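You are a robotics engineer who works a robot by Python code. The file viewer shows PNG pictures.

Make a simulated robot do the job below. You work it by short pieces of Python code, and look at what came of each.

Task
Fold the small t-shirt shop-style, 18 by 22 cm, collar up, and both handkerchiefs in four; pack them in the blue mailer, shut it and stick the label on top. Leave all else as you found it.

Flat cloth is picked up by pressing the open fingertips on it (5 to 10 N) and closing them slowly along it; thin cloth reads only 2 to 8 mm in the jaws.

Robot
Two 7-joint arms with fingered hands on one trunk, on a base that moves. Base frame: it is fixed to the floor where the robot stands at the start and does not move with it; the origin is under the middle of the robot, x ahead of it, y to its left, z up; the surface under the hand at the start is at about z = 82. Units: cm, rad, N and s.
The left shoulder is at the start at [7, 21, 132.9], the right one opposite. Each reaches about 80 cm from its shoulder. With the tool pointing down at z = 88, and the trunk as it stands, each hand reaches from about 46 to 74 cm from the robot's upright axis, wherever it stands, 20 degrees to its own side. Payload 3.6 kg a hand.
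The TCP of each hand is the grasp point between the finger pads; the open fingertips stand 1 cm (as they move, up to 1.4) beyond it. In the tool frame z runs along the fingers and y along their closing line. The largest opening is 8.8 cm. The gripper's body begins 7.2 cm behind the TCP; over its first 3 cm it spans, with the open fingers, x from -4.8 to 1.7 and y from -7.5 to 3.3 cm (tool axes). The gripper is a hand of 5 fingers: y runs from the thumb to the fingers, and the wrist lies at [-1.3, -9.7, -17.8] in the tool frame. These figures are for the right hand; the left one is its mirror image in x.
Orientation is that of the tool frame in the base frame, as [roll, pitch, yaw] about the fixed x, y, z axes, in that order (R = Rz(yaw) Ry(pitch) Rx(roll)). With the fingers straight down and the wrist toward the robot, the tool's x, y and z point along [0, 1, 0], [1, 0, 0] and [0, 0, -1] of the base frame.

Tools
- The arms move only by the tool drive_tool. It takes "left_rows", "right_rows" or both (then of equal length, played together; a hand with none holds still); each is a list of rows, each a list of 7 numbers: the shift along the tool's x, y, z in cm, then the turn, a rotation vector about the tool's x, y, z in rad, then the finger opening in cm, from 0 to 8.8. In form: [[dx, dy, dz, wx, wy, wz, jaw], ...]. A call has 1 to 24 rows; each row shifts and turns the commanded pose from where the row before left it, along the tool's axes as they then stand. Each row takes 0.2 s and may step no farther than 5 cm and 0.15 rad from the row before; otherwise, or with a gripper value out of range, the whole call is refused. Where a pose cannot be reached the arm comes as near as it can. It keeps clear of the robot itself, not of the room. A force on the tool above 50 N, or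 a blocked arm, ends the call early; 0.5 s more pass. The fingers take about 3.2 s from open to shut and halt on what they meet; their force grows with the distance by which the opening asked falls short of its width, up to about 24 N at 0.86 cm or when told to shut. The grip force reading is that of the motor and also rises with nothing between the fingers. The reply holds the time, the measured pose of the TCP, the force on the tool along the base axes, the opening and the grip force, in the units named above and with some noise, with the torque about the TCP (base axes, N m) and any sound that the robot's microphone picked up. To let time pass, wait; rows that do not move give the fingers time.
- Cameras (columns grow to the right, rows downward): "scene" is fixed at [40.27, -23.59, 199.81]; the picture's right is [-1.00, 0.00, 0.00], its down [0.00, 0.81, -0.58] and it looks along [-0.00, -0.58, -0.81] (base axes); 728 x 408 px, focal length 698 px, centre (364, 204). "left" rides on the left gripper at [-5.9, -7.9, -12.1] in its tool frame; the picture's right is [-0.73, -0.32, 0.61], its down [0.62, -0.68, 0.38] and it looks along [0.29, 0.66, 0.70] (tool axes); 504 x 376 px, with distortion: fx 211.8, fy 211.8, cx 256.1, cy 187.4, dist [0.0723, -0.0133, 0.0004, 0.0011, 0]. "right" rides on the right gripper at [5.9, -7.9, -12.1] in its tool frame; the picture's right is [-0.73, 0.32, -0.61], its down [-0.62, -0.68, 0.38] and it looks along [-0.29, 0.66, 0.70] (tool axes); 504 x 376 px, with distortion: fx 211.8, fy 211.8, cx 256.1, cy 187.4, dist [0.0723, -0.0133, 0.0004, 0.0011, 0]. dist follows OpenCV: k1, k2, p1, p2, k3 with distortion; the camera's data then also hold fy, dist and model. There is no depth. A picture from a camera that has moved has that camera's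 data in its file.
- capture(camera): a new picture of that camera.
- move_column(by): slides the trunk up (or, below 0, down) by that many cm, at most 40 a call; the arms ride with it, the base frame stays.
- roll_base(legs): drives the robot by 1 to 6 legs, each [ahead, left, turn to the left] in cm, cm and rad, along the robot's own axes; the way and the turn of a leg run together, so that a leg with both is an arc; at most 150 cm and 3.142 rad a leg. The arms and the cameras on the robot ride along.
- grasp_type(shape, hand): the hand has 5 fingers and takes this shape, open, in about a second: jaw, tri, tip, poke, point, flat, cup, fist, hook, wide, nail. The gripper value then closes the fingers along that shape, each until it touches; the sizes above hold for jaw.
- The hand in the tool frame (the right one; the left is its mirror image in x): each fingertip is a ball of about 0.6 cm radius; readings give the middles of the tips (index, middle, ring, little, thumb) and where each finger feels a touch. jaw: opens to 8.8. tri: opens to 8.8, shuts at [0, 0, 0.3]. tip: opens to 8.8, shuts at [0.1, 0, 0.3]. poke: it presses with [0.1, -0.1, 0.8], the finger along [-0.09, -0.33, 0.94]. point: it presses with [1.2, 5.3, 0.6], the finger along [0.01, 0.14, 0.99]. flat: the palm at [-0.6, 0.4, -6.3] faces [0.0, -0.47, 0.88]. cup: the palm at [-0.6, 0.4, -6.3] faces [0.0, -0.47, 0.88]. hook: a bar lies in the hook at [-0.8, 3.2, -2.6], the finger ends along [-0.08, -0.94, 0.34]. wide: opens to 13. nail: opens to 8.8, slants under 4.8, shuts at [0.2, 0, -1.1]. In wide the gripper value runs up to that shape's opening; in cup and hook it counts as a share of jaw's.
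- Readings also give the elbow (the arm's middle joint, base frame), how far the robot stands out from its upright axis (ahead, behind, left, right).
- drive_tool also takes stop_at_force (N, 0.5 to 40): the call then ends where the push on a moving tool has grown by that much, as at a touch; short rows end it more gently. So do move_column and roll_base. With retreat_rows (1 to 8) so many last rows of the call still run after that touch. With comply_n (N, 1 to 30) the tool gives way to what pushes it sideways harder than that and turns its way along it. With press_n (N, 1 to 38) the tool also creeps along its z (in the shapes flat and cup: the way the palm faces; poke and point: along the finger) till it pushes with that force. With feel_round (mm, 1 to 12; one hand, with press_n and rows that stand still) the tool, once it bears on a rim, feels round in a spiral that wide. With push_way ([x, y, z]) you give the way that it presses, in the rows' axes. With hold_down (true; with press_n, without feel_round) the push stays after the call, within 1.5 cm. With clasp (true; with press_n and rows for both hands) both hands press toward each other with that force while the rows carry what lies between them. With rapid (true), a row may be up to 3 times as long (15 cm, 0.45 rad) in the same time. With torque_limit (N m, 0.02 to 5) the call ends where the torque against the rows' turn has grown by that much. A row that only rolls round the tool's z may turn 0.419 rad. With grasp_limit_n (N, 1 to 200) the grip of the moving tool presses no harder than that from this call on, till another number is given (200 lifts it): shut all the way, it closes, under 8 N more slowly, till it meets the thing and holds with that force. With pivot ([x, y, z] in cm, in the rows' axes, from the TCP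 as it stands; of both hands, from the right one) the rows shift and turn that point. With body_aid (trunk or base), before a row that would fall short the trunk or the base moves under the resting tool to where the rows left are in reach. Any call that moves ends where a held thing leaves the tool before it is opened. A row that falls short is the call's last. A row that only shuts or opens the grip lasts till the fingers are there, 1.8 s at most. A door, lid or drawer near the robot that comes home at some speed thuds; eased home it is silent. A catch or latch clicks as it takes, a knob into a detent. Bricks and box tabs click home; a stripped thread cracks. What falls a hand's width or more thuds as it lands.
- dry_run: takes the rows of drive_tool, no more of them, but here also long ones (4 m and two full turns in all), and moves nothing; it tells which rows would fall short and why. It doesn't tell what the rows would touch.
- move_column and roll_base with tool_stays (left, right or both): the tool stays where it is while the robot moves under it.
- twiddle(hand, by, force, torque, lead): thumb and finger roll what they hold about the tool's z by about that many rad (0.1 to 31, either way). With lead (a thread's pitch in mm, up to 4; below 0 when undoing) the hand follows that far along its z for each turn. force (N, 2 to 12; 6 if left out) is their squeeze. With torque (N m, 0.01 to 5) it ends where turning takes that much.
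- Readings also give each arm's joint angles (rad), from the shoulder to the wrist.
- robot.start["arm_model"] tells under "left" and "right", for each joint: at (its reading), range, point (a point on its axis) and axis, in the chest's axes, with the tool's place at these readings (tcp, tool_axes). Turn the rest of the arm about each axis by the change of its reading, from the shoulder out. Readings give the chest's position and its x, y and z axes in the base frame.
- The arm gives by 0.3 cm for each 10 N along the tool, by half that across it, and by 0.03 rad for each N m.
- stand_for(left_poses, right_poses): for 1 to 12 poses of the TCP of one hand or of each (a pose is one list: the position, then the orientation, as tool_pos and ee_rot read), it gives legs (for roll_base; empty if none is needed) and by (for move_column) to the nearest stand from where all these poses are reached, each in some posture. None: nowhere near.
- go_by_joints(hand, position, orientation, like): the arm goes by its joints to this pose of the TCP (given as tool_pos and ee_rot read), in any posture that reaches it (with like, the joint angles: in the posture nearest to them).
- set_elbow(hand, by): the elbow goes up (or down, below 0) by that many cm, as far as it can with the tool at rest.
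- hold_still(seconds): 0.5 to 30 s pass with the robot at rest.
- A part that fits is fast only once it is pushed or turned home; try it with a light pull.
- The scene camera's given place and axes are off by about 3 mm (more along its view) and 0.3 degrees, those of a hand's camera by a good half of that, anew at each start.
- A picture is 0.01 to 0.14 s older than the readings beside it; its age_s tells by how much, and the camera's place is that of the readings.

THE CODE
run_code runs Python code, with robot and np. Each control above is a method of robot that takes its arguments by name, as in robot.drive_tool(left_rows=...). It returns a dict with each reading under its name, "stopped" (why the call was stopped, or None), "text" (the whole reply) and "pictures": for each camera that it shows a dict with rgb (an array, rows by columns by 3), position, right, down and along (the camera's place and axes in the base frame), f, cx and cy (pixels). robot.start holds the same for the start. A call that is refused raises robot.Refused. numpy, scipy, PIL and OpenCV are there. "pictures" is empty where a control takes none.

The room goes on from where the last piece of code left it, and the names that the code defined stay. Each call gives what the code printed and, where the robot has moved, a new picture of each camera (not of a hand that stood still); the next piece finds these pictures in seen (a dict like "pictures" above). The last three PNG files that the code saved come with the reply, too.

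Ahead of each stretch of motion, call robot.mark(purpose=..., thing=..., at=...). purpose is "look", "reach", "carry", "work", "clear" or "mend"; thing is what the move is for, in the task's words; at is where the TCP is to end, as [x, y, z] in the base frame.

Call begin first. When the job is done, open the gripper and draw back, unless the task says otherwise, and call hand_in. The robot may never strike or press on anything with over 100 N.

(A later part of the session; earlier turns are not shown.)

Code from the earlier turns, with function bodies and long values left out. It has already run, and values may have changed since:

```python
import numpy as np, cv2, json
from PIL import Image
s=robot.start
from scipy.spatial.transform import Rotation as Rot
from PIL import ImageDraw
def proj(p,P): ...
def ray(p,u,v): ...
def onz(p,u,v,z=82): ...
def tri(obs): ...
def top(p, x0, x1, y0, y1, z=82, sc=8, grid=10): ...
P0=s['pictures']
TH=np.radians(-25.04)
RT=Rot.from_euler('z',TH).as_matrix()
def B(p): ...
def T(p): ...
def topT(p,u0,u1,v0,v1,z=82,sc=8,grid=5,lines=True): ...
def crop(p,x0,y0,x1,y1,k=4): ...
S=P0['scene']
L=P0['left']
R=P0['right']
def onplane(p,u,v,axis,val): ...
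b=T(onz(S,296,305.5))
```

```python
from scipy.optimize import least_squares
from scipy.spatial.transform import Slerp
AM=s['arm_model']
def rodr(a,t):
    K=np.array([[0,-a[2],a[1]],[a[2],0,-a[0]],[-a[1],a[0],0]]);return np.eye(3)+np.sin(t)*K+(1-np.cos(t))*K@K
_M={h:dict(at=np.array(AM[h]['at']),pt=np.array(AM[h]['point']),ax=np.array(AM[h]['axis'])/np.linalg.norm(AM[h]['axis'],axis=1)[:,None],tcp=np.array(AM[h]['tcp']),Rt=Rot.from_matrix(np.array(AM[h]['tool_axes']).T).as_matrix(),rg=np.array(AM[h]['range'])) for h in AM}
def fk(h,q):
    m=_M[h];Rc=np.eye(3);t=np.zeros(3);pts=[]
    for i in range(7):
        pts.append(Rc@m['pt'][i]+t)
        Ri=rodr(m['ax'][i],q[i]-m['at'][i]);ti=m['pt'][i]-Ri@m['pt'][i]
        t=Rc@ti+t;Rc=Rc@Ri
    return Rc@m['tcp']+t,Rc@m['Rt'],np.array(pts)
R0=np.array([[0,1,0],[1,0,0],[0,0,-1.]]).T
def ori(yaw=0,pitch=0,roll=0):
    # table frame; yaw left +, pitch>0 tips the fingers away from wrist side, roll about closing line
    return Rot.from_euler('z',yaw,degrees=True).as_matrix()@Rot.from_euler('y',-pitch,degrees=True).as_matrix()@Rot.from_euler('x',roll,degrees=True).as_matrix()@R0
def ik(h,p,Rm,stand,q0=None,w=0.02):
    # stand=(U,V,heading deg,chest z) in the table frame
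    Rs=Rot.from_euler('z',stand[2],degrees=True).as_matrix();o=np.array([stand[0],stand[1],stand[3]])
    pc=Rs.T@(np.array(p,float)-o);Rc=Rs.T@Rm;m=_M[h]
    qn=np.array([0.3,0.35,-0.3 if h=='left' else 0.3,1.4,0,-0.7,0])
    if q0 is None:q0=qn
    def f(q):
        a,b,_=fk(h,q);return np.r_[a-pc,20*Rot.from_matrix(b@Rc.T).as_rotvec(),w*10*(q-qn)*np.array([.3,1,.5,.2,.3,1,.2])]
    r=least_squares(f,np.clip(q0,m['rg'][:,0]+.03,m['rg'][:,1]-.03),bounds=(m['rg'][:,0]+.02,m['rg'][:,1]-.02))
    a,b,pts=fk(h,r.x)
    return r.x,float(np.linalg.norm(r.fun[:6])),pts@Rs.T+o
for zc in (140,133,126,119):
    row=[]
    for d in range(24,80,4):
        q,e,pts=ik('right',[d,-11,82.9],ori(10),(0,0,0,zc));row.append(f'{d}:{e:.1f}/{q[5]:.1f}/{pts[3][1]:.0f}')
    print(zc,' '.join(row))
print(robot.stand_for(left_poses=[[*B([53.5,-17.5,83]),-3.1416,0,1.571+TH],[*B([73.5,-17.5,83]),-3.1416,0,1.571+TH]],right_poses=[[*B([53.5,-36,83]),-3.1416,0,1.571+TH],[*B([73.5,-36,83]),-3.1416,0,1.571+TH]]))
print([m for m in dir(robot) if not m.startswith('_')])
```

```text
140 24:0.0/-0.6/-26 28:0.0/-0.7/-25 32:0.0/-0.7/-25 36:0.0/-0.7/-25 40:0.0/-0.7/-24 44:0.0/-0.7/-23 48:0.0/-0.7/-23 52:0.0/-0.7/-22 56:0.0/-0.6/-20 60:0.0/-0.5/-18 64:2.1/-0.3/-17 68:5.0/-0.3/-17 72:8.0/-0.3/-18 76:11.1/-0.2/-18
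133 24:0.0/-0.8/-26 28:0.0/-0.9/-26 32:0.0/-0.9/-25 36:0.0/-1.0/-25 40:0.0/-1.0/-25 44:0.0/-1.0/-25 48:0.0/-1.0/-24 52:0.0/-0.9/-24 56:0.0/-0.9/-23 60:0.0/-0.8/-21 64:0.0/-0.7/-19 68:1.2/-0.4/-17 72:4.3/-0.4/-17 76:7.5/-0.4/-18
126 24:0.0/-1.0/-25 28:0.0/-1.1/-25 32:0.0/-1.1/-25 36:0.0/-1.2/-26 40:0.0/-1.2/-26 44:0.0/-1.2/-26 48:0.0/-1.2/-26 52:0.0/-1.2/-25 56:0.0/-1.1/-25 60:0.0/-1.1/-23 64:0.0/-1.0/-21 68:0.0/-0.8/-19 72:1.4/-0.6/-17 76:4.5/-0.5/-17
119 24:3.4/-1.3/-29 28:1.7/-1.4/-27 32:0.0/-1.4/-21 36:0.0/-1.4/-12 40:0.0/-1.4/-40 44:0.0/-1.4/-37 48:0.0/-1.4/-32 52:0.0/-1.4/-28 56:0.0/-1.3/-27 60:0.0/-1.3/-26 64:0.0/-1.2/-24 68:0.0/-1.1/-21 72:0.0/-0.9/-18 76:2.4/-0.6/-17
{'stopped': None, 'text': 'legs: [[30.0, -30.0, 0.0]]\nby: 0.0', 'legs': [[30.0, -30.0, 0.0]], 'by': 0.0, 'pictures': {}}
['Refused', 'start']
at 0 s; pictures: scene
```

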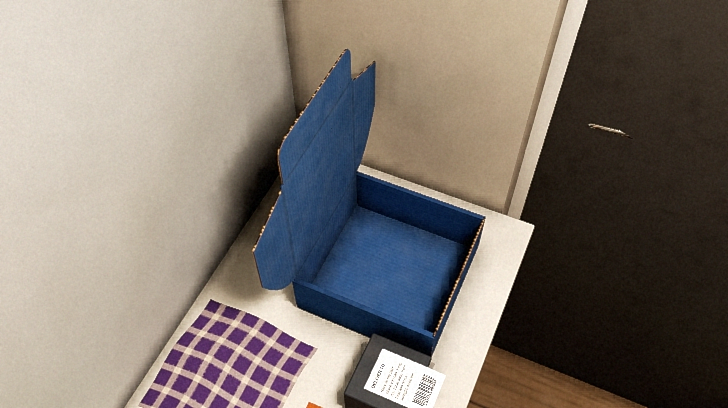

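```python
from scipy.interpolate import PchipInterpolator
ST={k:v for k,v in s.items() if k!='pictures'}
PIC=dict(P0); HIST=[]
JAW={'left':8.8,'right':8.8}
def upd(r):
    for k,v in r.items():
        if k!='pictures': ST[k]=v
    PIC.update(r.get('pictures',{})); return r
def pose(h):
    return T(ST[h+'_tool_pos']), RT.T@Rot.from_euler('xyz',ST[h+'_ee_rot']).as_matrix()
def ypr(Rm):
    a=Rot.from_matrix(Rm@R0.T).as_euler('ZYX',degrees=True); return np.array([a[0],-a[1],a[2]])
def stand():
    x,y,a=ST['robot x, y, heading'];p=T([x,y,0]);return np.array([p[0],p[1],np.degrees(a-TH),ST['chest position'][2]])
def show(hs=('left','right')):
    print('t',ST['time'],'stand',stand(),'stopped',ST.get('stopped'))
    for h in hs:
        p,Rm=pose(h)
        print(h,p,'ypr',ypr(Rm).round(1),'F',T(ST[h+'_force']).round(1),'w',ST[h+'_grip_width'],'gf',ST[h+'_gripper_force'],'elb',T(ST[h+'_elbow']).round(0),'q',np.array(ST[h+'_joint angles']))
def mark(purpose,thing,at): robot.mark(purpose=purpose,thing=thing,at=[float(v) for v in B(at)])
def leg(U,V,hd):
    c=stand();th=np.radians(hd-c[2]);a=np.radians(c[2])
    d=np.array([[np.cos(a),np.sin(a)],[-np.sin(a),np.cos(a)]])@np.array([U-c[0],V-c[1]])
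    if abs(th)>1e-4:
        Vm=np.array([[np.sin(th),-(1-np.cos(th))],[1-np.cos(th),np.sin(th)]])/th; d=np.linalg.solve(Vm,d)
    return [float(d[0]),float(d[1]),float(th)]
def base(U,V,hd,**k):
    r=upd(robot.roll_base(legs=[leg(U,V,hd)],**k)); 
    if r['stopped']: print('BASE STOP',r['stopped'])
    return r
def dense(h,wps,start=None):
    # wps: list of (pos, R or None, jaw or None); returns function of s in 0..1 and length in "rows"
    p,Rm=pose(h) if start is None else start
    P=[p];Rs=[Rm];J=[JAW[h]]
    for w in wps:
        P.append(np.array(w[0],float));Rs.append(w[1] if len(w)>1 and w[1] is not None else Rs[-1]);J.append(w[2] if len(w)>2 and w[2] is not None else J[-1])
    return np.array(P),Rs,np.array(J,float)
def plan(left=None,right=None,v=4.0,w=0.12,ease=True):
    W={h:dense(h,x) for h,x in(('left',left),('right',right)) if x}
    n=len(next(iter(W.values()))[0])
    assert all(len(x[0])==n for x in W.values())
    vs=np.broadcast_to(v,(n-1,))
    seg=[max(max(np.linalg.norm(P[i+1]-P[i])/vs[i],Rot.from_matrix(Rs[i].T@Rs[i+1]).magnitude()/w,0.3) for P,Rs,J in W.values()) for i in range(n-1)]
    t=np.r_[0,np.cumsum(seg)];N=max(1,int(np.ceil(t[-1]+(1 if ease and t[-1]>2 else 0))))
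    while True:
        if ease and N>3:
            wt=np.ones(N);wt[0]=.55;wt[-1]=.45
        else: wt=np.ones(N)
        ts=np.minimum(np.cumsum(wt)/wt.sum()*t[-1],t[-1]);out={};ok=True
        for h,(P,Rs,J) in W.items():
            pp=PchipInterpolator(t,P)(ts) if n>2 else P[0]+np.outer(ts/t[-1],P[1]-P[0])
            rr=Slerp(t,Rot.from_matrix(np.array(Rs)))(ts).as_matrix();jj=np.interp(ts,t,J)
            rows=[];p,Rm=P[0],Rs[0]
            for a,b,j in zip(pp,rr,jj):
                d=Rm.T@(a-p);o=Rot.from_matrix(Rm.T@b).as_rotvec()
                if np.linalg.norm(d)>4.95 or np.linalg.norm(o)>.148: ok=False
                rows.append([*map(float,d),*map(float,o),float(round(j,2))]);p,Rm=a,b
            out[h+'_rows']=rows
        if ok: return out
        N+=1
def run(rows,**k):
    N=len(next(iter(rows.values())));nc=int(np.ceil(N/24));c=int(np.ceil(N/nc))
    for i in range(0,N,c):
        r=upd(robot.drive_tool(**{h:x[i:i+c] for h,x in rows.items()},**k))
        for h,x in rows.items(): JAW[h[:-5]]=x[i:i+c][-1][6]
        ex=[l for l in r['text'].split('\n') if not l.startswith(('left_','right_','time','trunk','robot x','stands','chest'))]
        if ex: print('|'.join(ex))
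        if r['stopped']: print('STOP',r['stopped']);break
    return r
def go(left=None,right=None,v=4.0,w=0.12,ease=True,**k): return run(plan(left,right,v,w,ease),**k)
def dry(left=None,right=None):
    rows={}
    for h,x in(('left',left),('right',right)):
        if not x: continue
        P,Rs,J=dense(h,x)
        rows[h+'_rows']=[[*map(float,Rs[i].T@(P[i+1]-P[i])),*map(float,Rot.from_matrix(Rs[i].T@Rs[i+1]).as_rotvec()),float(J[i+1])] for i in range(len(x))]
    print(robot.dry_run(**rows)['text'])
def cap(*cs):
    for c in cs or('scene','left','right'): PIC.update(robot.capture(camera=c)['pictures'])
    HIST.append(dict(PIC))
mark('reach','orange handkerchief',[52.9,-31.3,91.5])
r=base(13,-26,0);print(r['text']);show()
```

```text
time: 2.6
left_tool_pos: [35.94, -50.54, 91.49]
left_ee_rot: [-3.14, -0.003, 1.141]
left_force: [-0.7, 0.7, -0.6]
left_ft_torque: [-0.11, -0.12, 0.01]
left_grip_width: 8.78
left_gripper_force: 0.0
left_shape: jaw
left_fingertips: [[-0.5, 4.93, 0.17], [0.94, 4.94, 0.31], [2.28, 5.03, -0.02], [3.55, 4.76, -1.65], [-0.01, -4.95, 0.14]]
left_joint angles: [0.031, -0.124, -0.761, 1.789, -0.497, -1.407, 0.709]
left_elbow: [16.8, -18.7, 102.8]
right_tool_pos: [16.31, -77.12, 102.76]
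right_ee_rot: [-3.14, -0.002, 1.141]
right_force: [0.0, 0.2, 0.1]
right_ft_torque: [-0.02, 0.01, -0.02]
right_grip_width: 8.78
right_gripper_force: 0.0
right_shape: jaw
right_fingertips: [[0.53, 4.91, 0.23], [-0.97, 4.98, 0.26], [-2.27, 5.04, -0.03], [-3.57, 4.76, -1.57], [0.05, -4.95, 0.01]]
right_joint angles: [-0.651, 0.737, 0.579, 2.381, 0.806, -1.223, 0.22]
right_elbow: [-20.3, -65.6, 114.2]
trunk travel left (down, up): [-86.5, 7.5]
robot x, y, heading: [1.17, -28.21, -0.433]
stands out: [47.0, 27.0, 27.0, 50.0]
chest position: [1.29, -28.82, 132.91]
chest axes: [[0.9094, -0.416, -0.001], [0.416, 0.9094, 0.0027], [-0.0002, -0.0029, 1.0]]
t 2.6 stand [ 13.   -25.06   0.23 132.91] stopped None
left [ 53.95 -30.58  91.49] ypr [ 0.4 -0.1  0.2] F [-0.9  0.3 -0.6] w 8.78 gf 0.0 elb [ 23. -10. 103.] q [ 0.03 -0.12 -0.76  1.79 -0.5  -1.41  0.71]
right [ 47.42 -62.97 102.76] ypr [ 0.4 -0.1  0.1] F [-0.1  0.2  0.1] w 8.78 gf 0.0 elb [  9. -68. 114.] q [-0.65  0.74  0.58  2.38  0.81 -1.22  0.22]
at 3 s; pictures: scene, right, left
```

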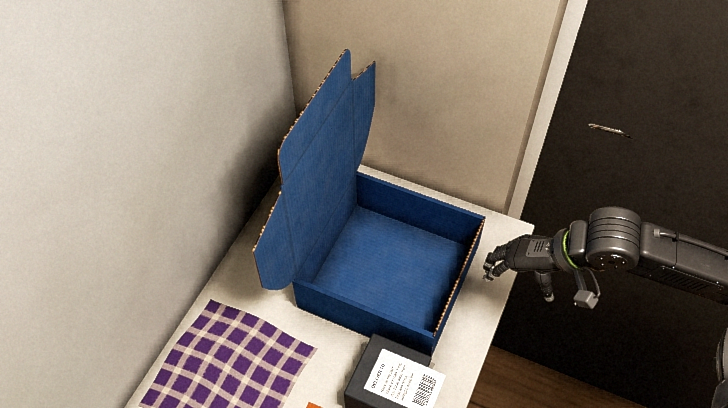

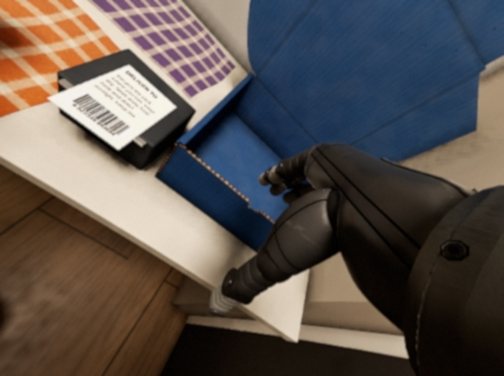

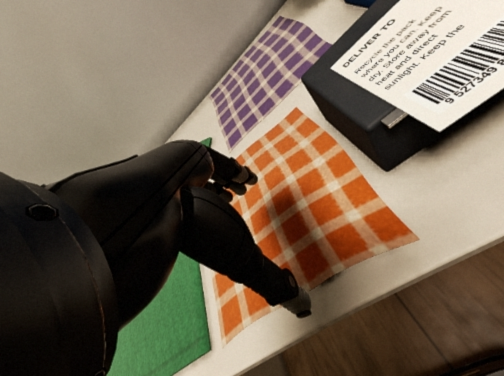

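```python
PIC.update(seen);HIST.append(dict(PIC));P1=dict(PIC)
topT(PIC['left'],44,106,-58,-5,sc=15).save('a.png')
topT(PIC['right'],44,106,-96,-20,sc=13).save('b.png')
crop(PIC['scene'],460,170,728,380,5).save('c.png')
L1=PIC['left'];R1=PIC['right']
X,e=tri([(L1,419,239),(R,249.5,354.5)]);print(T(X),e)
X,e=tri([(L1,224,343),(R,178,222)]);print(T(X),e)
X,e=tri([(L1,297,106),(S,315,403)]);print(T(X),e)
```

```text
[ 50.9  -38.1   81.98] [0.3, 0.3]
[ 51.55 -15.73  82.15] [0.26, 0.26]
[ 71.42 -38.57  83.7 ] [0.25, 0.25]
at 3 s; pictures: a.png, b.png, c.png
```

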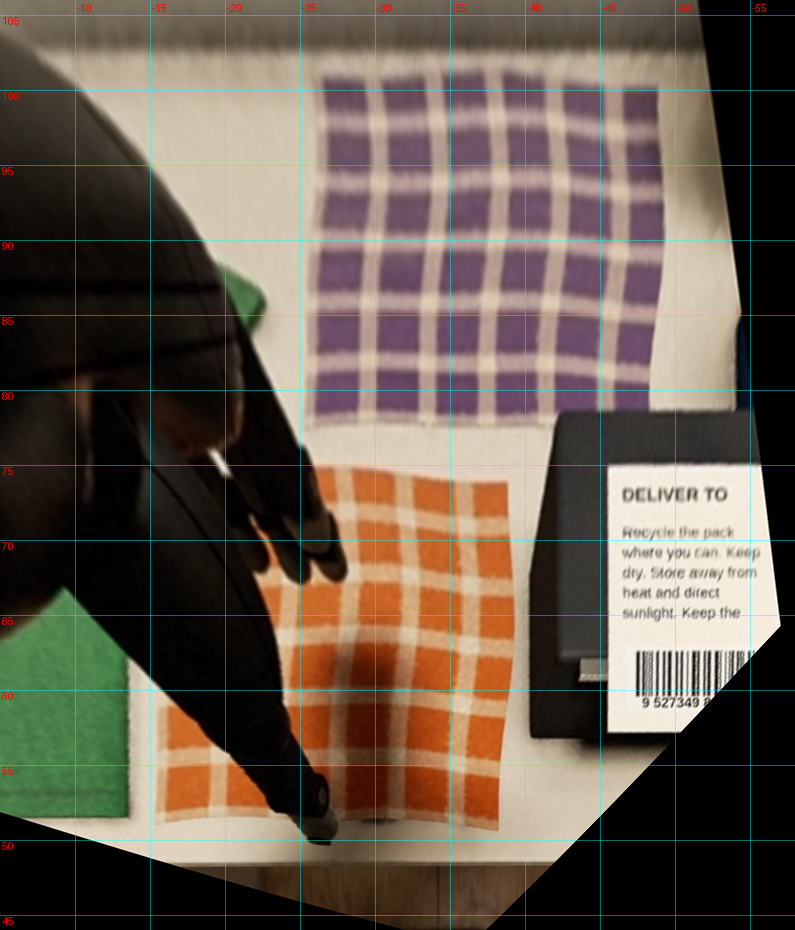

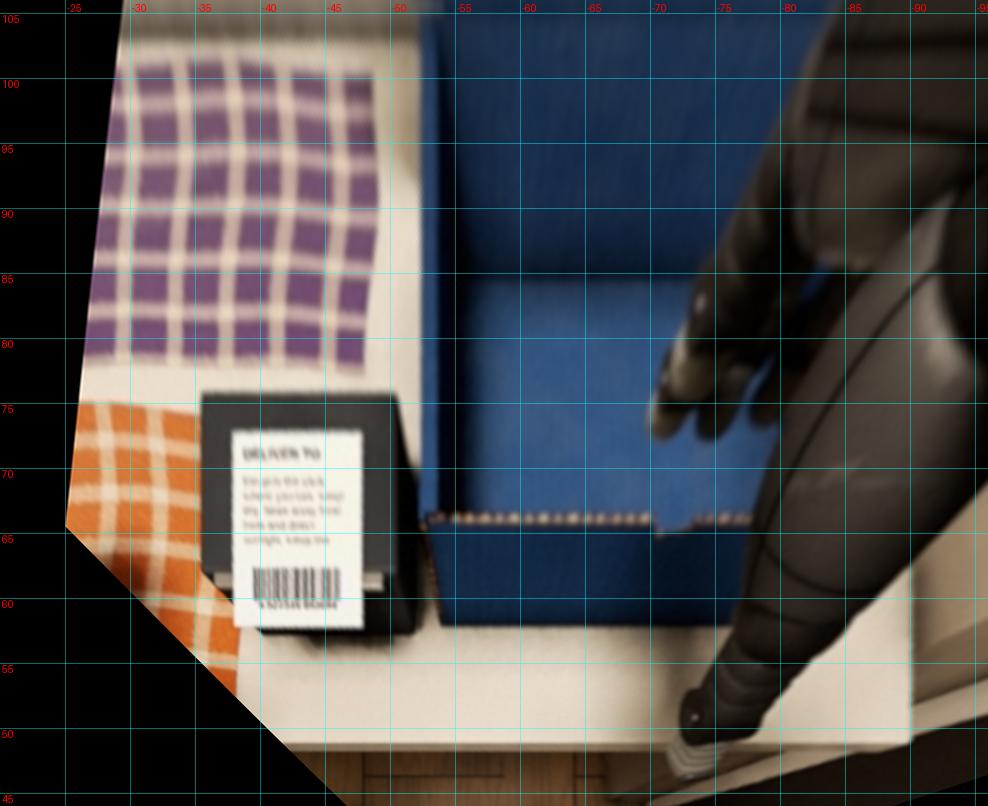

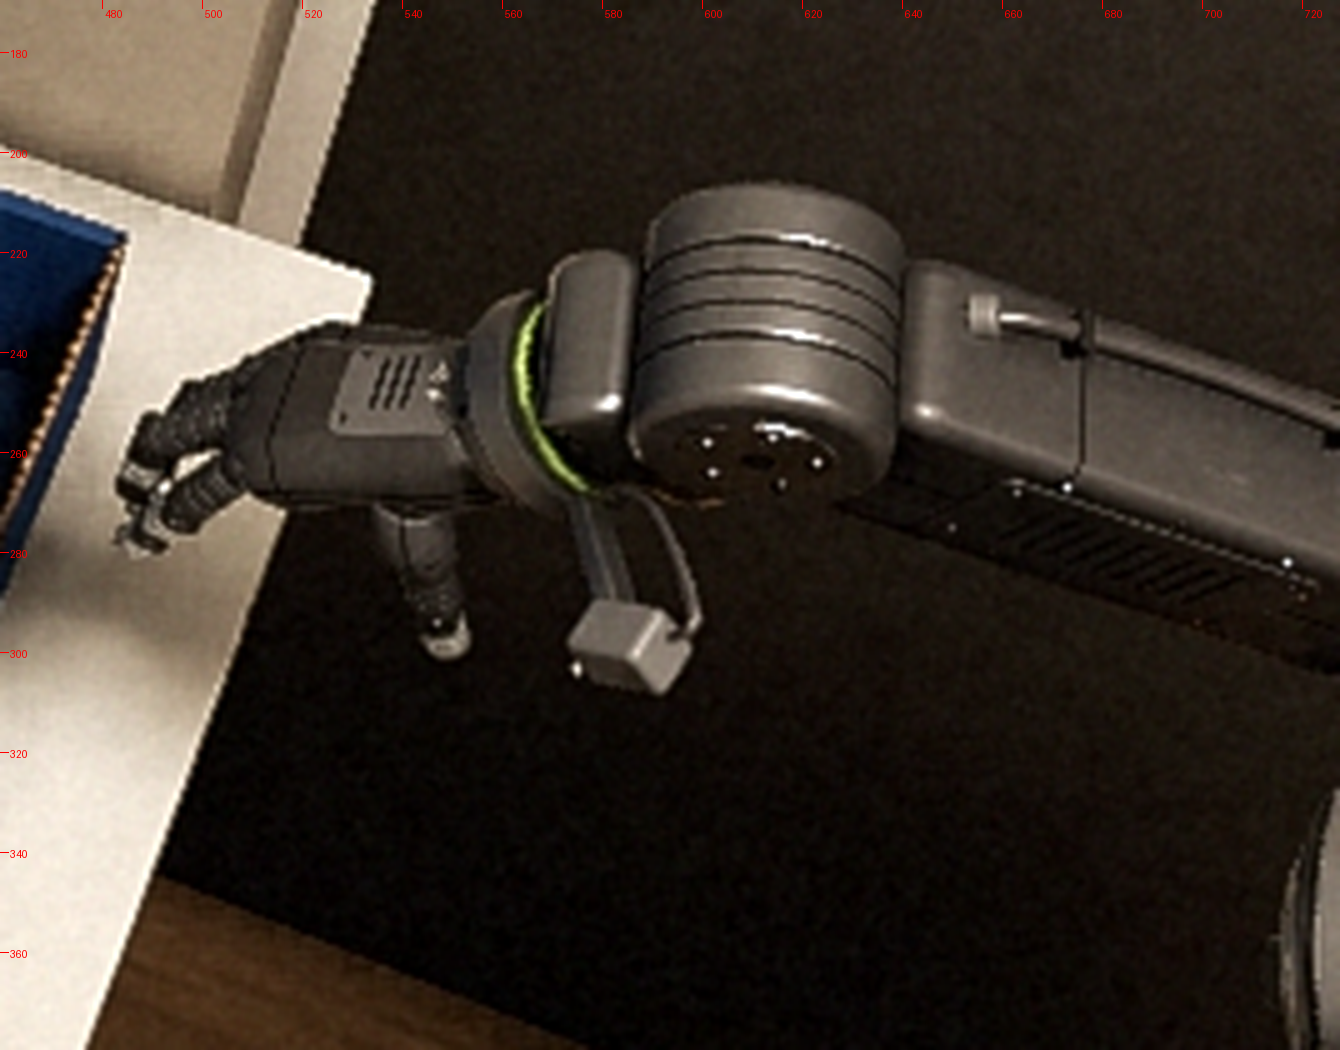

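```python
oL=ori(-15);oR=ori(4)
Lw=[([63,-21,93],ori(-8),6),([71.5,-19.3,90],oL,4),([72,-19.3,84.5],oL,3.5)]
Rw=[([61,-45,100],ori(2),6),([70.5,-35.3,93],oR,4),([70.9,-35,84.5],oR,3.5)]
dry(Lw,Rw)
```

```text
every row is in reach
left fingertips at the last pose, as now bent (base frame): [[60.5, -51.3, 84.4], [61.5, -50.3, 84.3], [62.4, -49.2, 84.6], [63.0, -48.1, 86.2], [53.2, -44.5, 84.5]]
right fingertips at the last pose, as now bent (base frame): [[54.1, -62.8, 84.4], [53.7, -64.1, 84.3], [53.2, -65.4, 84.6], [52.6, -66.6, 86.2], [44.7, -59.7, 84.5]]
at 3 s; pictures: scene
```

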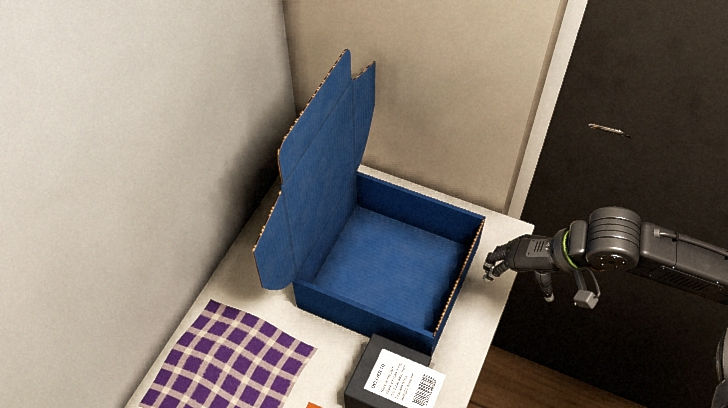

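```python
mark('reach','orange handkerchief',[72,-19.3,83.2])
r=go(Lw,Rw,v=[4,4,2.5]);show();print(ST['left_fingertips'],ST['right_fingertips'])
```

```text
left joints allow a turn about the tool's z of: [1.047, -1.222]|right joints allow a turn about the tool's z of: [1.047, -1.396]
t 6.8 stand [ 13.   -25.06   0.23 132.91] stopped None
left [ 71.87 -19.15  84.53] ypr [-14.8   0.1  -0.2] F [-0.9 -0.5 -0.4] w 3.52 gf 0.1 elb [ 38.  -1. 108.] q [ 0.53  0.15 -0.73  1.14  0.22 -0.87  0.4 ]
right [ 70.86 -34.82  84.64] ypr [ 4.  -0.1 -0.2] F [0.2 0.2 0.5] w 3.32 gf 0.1 elb [ 38. -54. 109.] q [ 0.57  0.33 -0.93  1.27  0.19 -0.94  0.81]
[[-0.55, 2.39, 0.41], [0.85, 2.28, 0.31], [2.3, 2.47, 0.05], [3.52, 2.54, -1.01], [0.01, -2.48, 0.27]] [[0.47, 2.26, 0.41], [-0.88, 2.32, 0.37], [-2.19, 2.4, -0.09], [-3.64, 2.64, -1.02], [-0.06, -2.39, 0.27]]
at 7 s; pictures: scene, right, left
```

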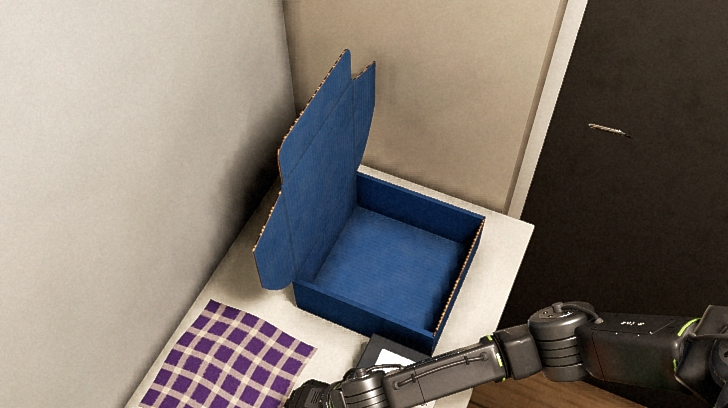

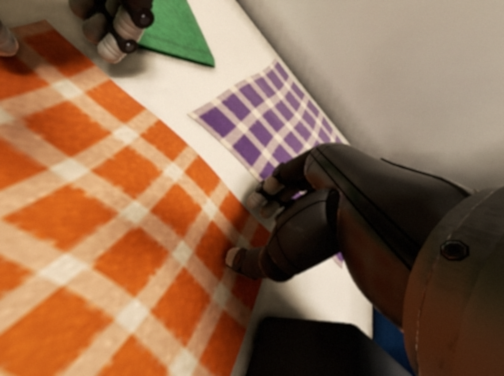

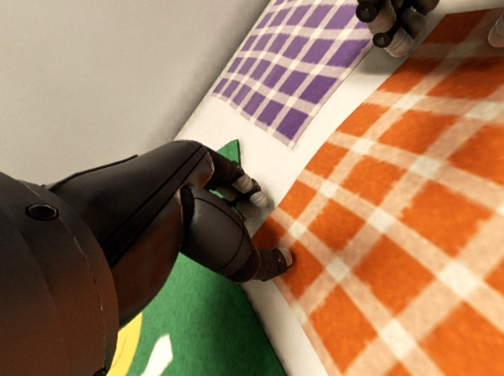

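```python
PIC.update(seen);HIST.append(dict(PIC));P2=dict(PIC)
def tips(h):
    p,Rm=pose(h);return p+np.array(ST[h+'_fingertips'])@Rm.T
def topM(c,u0,u1,v0,v1,z=82.2,sc=20,grid=5,pts=None):
    im=topT(PIC[c] if isinstance(c,str) else c,u0,u1,v0,v1,z,sc,grid);d=ImageDraw.Draw(im)
    for q in (np.r_[tips('left'),tips('right')] if pts is None else pts):
        x=(v1-q[1])*sc;y=(u1-q[0])*sc;d.ellipse([x-.6*sc,y-.6*sc,x+.6*sc,y+.6*sc],outline=(255,0,255))
    return im
def side(ims,name):
    W=sum(i.width for i in ims);H=max(i.height for i in ims);o=Image.new('RGB',(W,H));x=0
    for i in ims:o.paste(i,(x,0));x+=i.width
    o.save(name)
side([topM('left',56,86,-43,-10),topM('right',56,86,-43,-10)],'a.png')
def zfit(pa,pb,u0,u1,v0,v1,zs):
    out=[]
    for z in zs:
        a=np.array(topT(pa,u0,u1,v0,v1,z,10,lines=False).convert('L'),float);b=np.array(topT(pb,u0,u1,v0,v1,z,10,lines=False).convert('L'),float)
        a-=cv2.GaussianBlur(a,(0,0),12);b-=cv2.GaussianBlur(b,(0,0),12)
        out.append(np.corrcoef(a.ravel(),b.ravel())[0,1])
    return zs[int(np.argmax(out))],max(out)
print(zfit(PIC['left'],PIC['right'],63,73,-31,-23,np.arange(81,83.5,.05)))
```

```text
(np.float64(82.19999999999993), np.float64(0.44715930427697204))
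at 7 s; pictures: a.png
```

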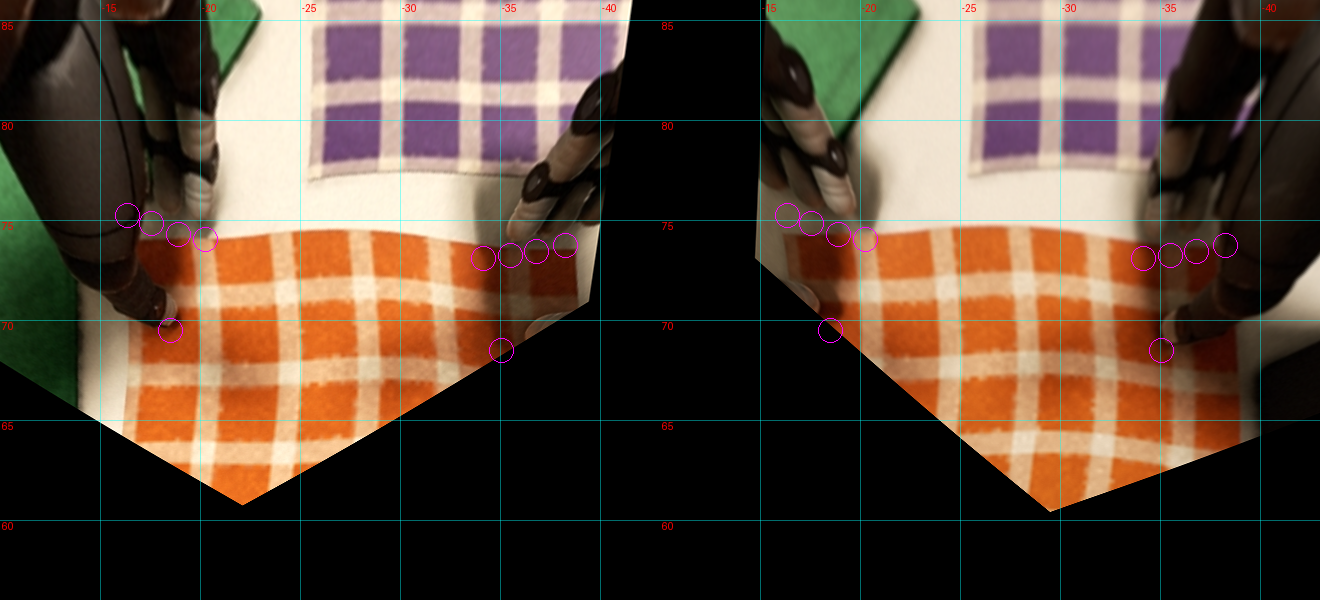

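```python
def pinch(hs,F=6,step=0.4,pre=4):
    j0=max(JAW[h] for h in hs);n=int(j0/step)
    rows={h+'_rows':[[0,0,0,0,0,0,JAW[h]]]*pre+[[0,0,0,0,0,0,round(float(j),2)] for j in np.linspace(JAW[h],0,n+1)[1:]]+[[0,0,0,0,0,0,0]]*2 for h in hs}
    return run(rows,press_n=F)
go([([71.3,-19.5,83.4],oL)],[([70.7,-35.2,83.4],oR)],v=1)
show()
r=pinch(['left','right']);show();print(r['text'])
```

```text
left joints allow a turn about the tool's z of: [1.047, -1.047]|right joints allow a turn about the tool's z of: [1.396, -1.396]
t 7.9 stand [ 13.   -25.06   0.23 132.91] stopped None
left [ 71.35 -19.52  83.41] ypr [-15.3  -0.   -0.2] F [ 0.  -0.1 -0.9] w 3.52 gf 0.0 elb [ 37.  -1. 108.] q [ 0.52  0.15 -0.74  1.12  0.21 -0.84  0.4 ]
right [ 70.66 -35.17  83.34] ypr [4.  0.2 0. ] F [0.3 0.3 0.2] w 3.32 gf 0.1 elb [ 38. -54. 108.] q [ 0.56  0.33 -0.93  1.24  0.17 -0.9   0.81]
left joints allow a turn about the tool's z of: [1.047, -1.047]|right joints allow a turn about the tool's z of: [1.396, -1.396]
t 12.3 stand [ 13.   -25.06   0.23 132.92] stopped None
left [ 71.31 -19.55  83.01] ypr [-15.3   0.2   0.1] F [-13.8 -15.7   6.7] w 0.48 gf 23.3 elb [ 37.  -2. 108.] q [ 0.53  0.13 -0.74  1.09  0.2  -0.81  0.4 ]
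right [ 70.62 -35.16  82.97] ypr [4.  0.6 0.1] F [ 0.2 -0.4  7.2] w 0.55 gf 23.9 elb [ 38. -53. 108.] q [ 0.56  0.32 -0.93  1.21  0.17 -0.87  0.81]
time: 12.3
left_tool_pos: [56.33, -47.89, 83.01]
left_ee_rot: [3.138, -0.002, 0.866]
left_force: [-19.2, -8.4, 6.7]
left_mean force: [-0.66, -0.96, 5.25]
left_ft_torque: [-0.03, -0.16, 0.11]
left_grip_width: 0.48
left_gripper_force: 23.3
left_shape: jaw
left_fingertips: [[-0.41, 1.11, 0.27], [0.97, 0.69, 0.19], [2.31, 0.45, -0.01], [3.65, 0.61, -1.02], [-0.08, 0.17, -0.07]]
left_joint angles: [0.527, 0.134, -0.742, 1.086, 0.202, -0.815, 0.398]
left_elbow: [33.0, -17.4, 107.5]
right_tool_pos: [49.1, -61.74, 82.97]
right_ee_rot: [3.131, -0.002, 1.204]
right_force: [0.0, -0.4, 7.2]
right_mean force: [0.75, 0.78, 4.94]
right_ft_torque: [-0.02, -0.13, -0.03]
right_grip_width: 0.55
right_gripper_force: 23.9
right_shape: jaw
right_fingertips: [[0.55, 0.91, 0.27], [-0.85, 0.74, 0.14], [-2.28, 0.5, -0.02], [-3.6, 0.61, -0.97], [0.0, 0.33, -0.21]]
right_joint angles: [0.557, 0.316, -0.934, 1.211, 0.166, -0.871, 0.813]
right_elbow: [11.6, -64.3, 108.5]
left joints allow a turn about the tool's z of: [1.047, -1.047]
right joints allow a turn about the tool's z of: [1.396, -1.396]
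trunk travel left (down, up): [-86.5, 7.5]
robot x, y, heading: [1.17, -28.21, -0.433]
stands out: [63.0, 27.0, 31.0, 36.0]
chest position: [1.37, -28.51, 132.92]
chest axes: [[0.9094, -0.4159, -0.0005], [0.4159, 0.9094, 0.0003], [0.0004, -0.0005, 1.0]]
at 12 s; pictures: scene, right, left
```

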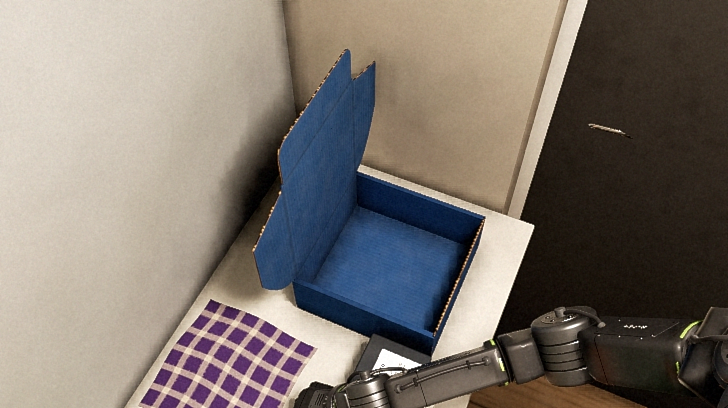

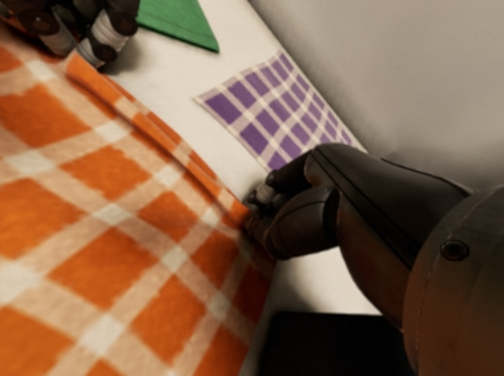

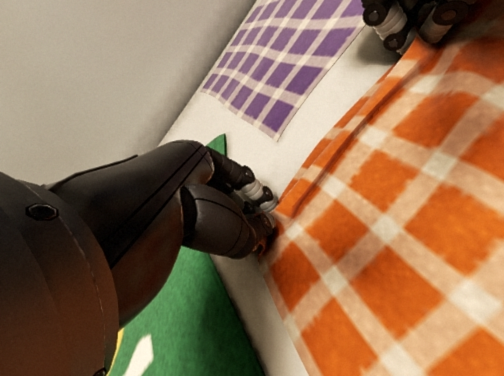

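```python
PIC.update(seen);HIST.append(dict(PIC))
side([crop(PIC['left'],200,130,340,290,5),crop(PIC['left'],340,0,480,120,5)],'a.png')
side([crop(PIC['right'],190,130,330,290,5),crop(PIC['right'],10,0,150,120,5)],'b.png')
side([topM('left',56,86,-43,-10),topM('right',56,86,-43,-10)],'c.png')
```

```text
at 12 s; pictures: a.png, b.png, c.png
```

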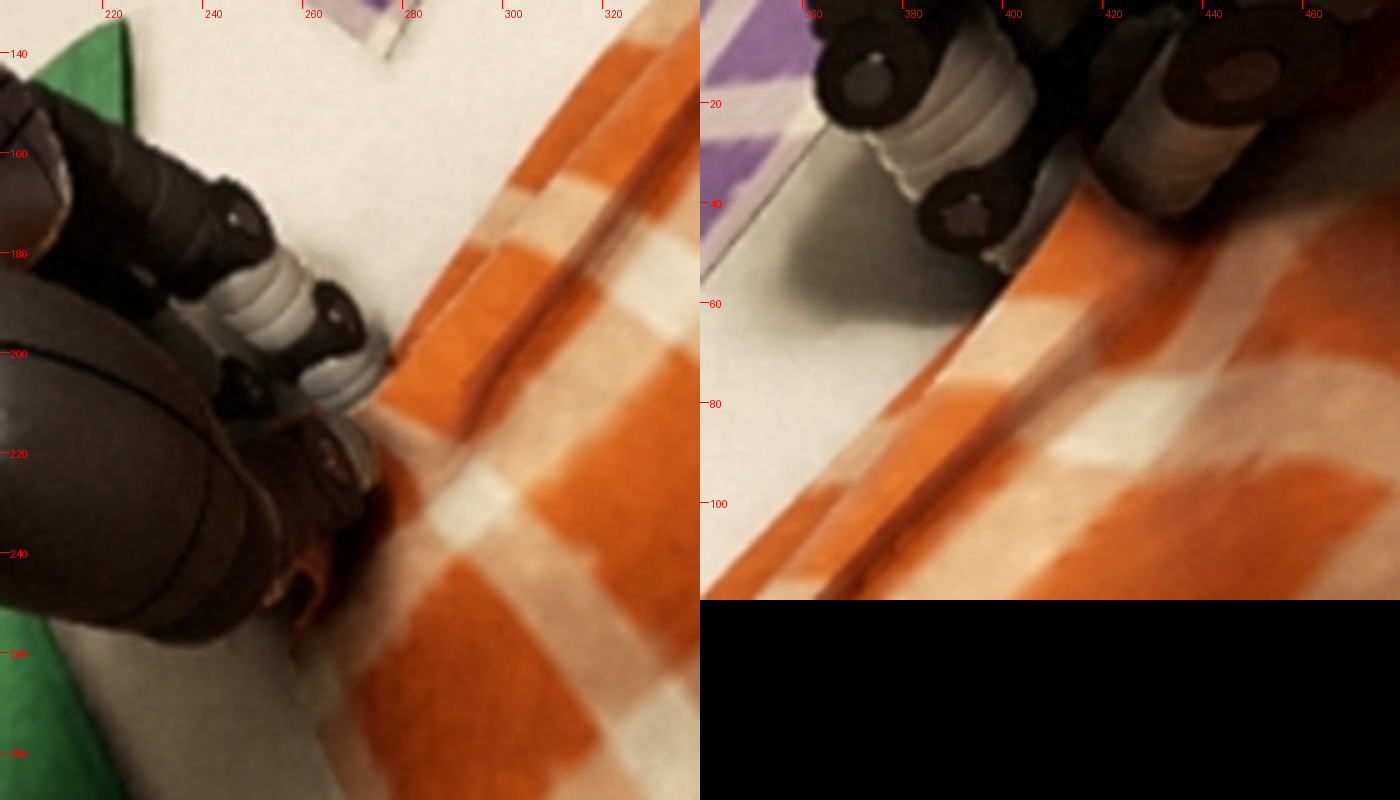

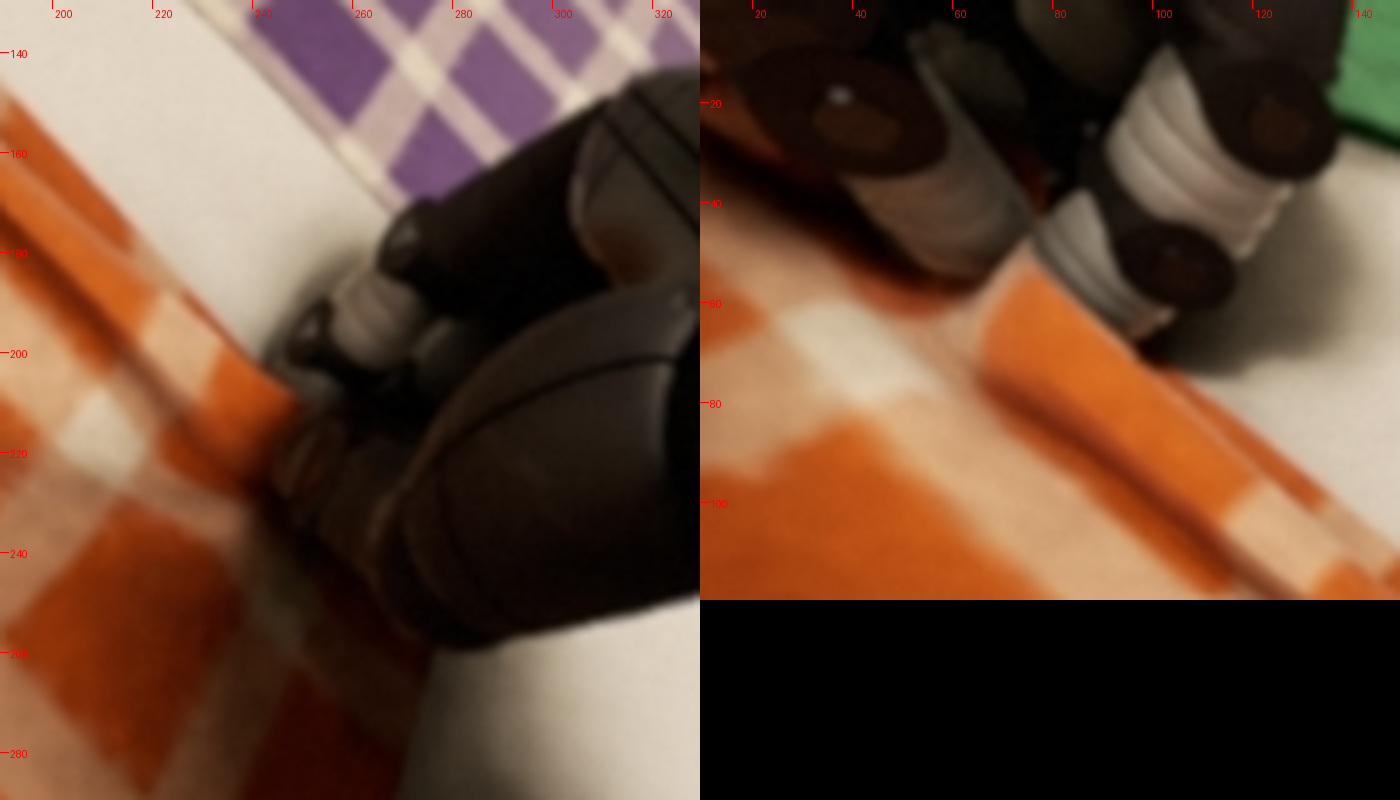

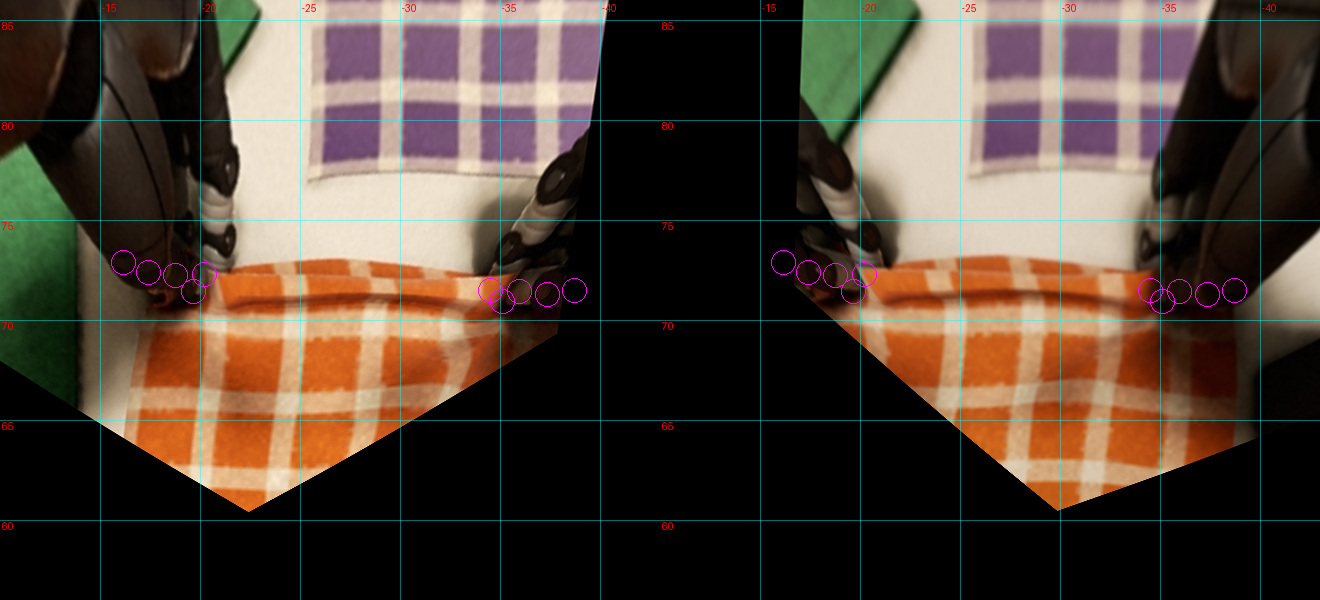

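```python
mark('work','orange handkerchief',[58,-19.3,84])
def arc(V0,V1,pts,yaw): 
    return [([u,V0+(V1-V0)*(i+1)/len(pts),z],ori(yaw,pt),0) for i,(u,z,pt) in enumerate(pts)]
pts=[(70.3,86,2),(66.5,88.6,8),(62,88.2,14),(59.5,86.3,18)]
r=go(arc(-19.5,-19.1,pts,-15),arc(-35.2,-34.8,[(u-.6,z,p) for u,z,p in pts],4),v=1.6);show()
```

```text
left joints allow a turn about the tool's z of: [1.222, -0.698]|right joints allow a turn about the tool's z of: [1.047, -1.745]
t 15.7 stand [ 13.   -25.06   0.23 132.95] stopped None
left [ 59.53 -19.06  85.98] ypr [-14.9  17.7   0.1] F [-1.1 -2.8 -0.3] w 0.2 gf 24.4 elb [ 22.   4. 103.] q [ 0.01  0.31 -0.67  1.75 -0.29 -0.72  0.67]
right [ 58.94 -34.85  86.1 ] ypr [ 4.  17.4  0.1] F [-0.1  2.4  0.5] w 0.37 gf 24.4 elb [ 26. -59. 106.] q [ 0.14  0.52 -0.92  1.81 -0.44 -0.94  1.19]
at 16 s; pictures: scene, right, left
```

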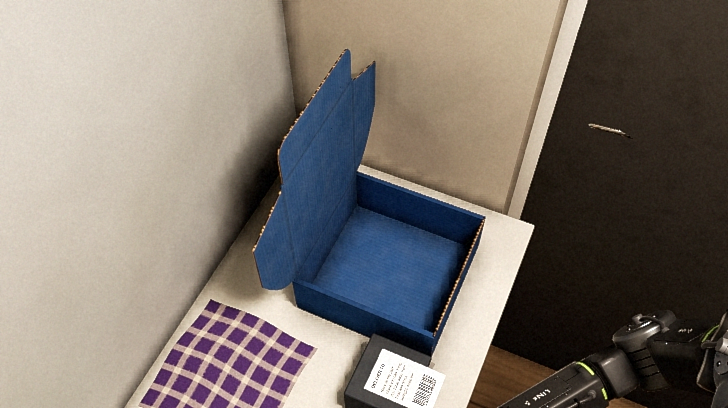

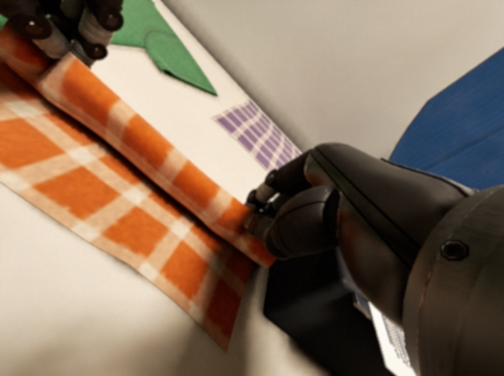

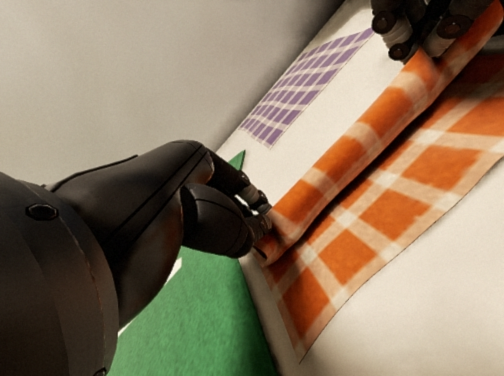

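```python
def sync(): PIC.update(seen);HIST.append(dict(PIC))
sync()
side([topM('left',46,76,-43,-10),topM('right',46,76,-43,-10)],'c.png')
side([crop(PIC['left'],230,0,504,376,3),crop(PIC['right'],0,0,290,376,3)],'a.png')
```

```text
at 16 s; pictures: c.png, a.png
```

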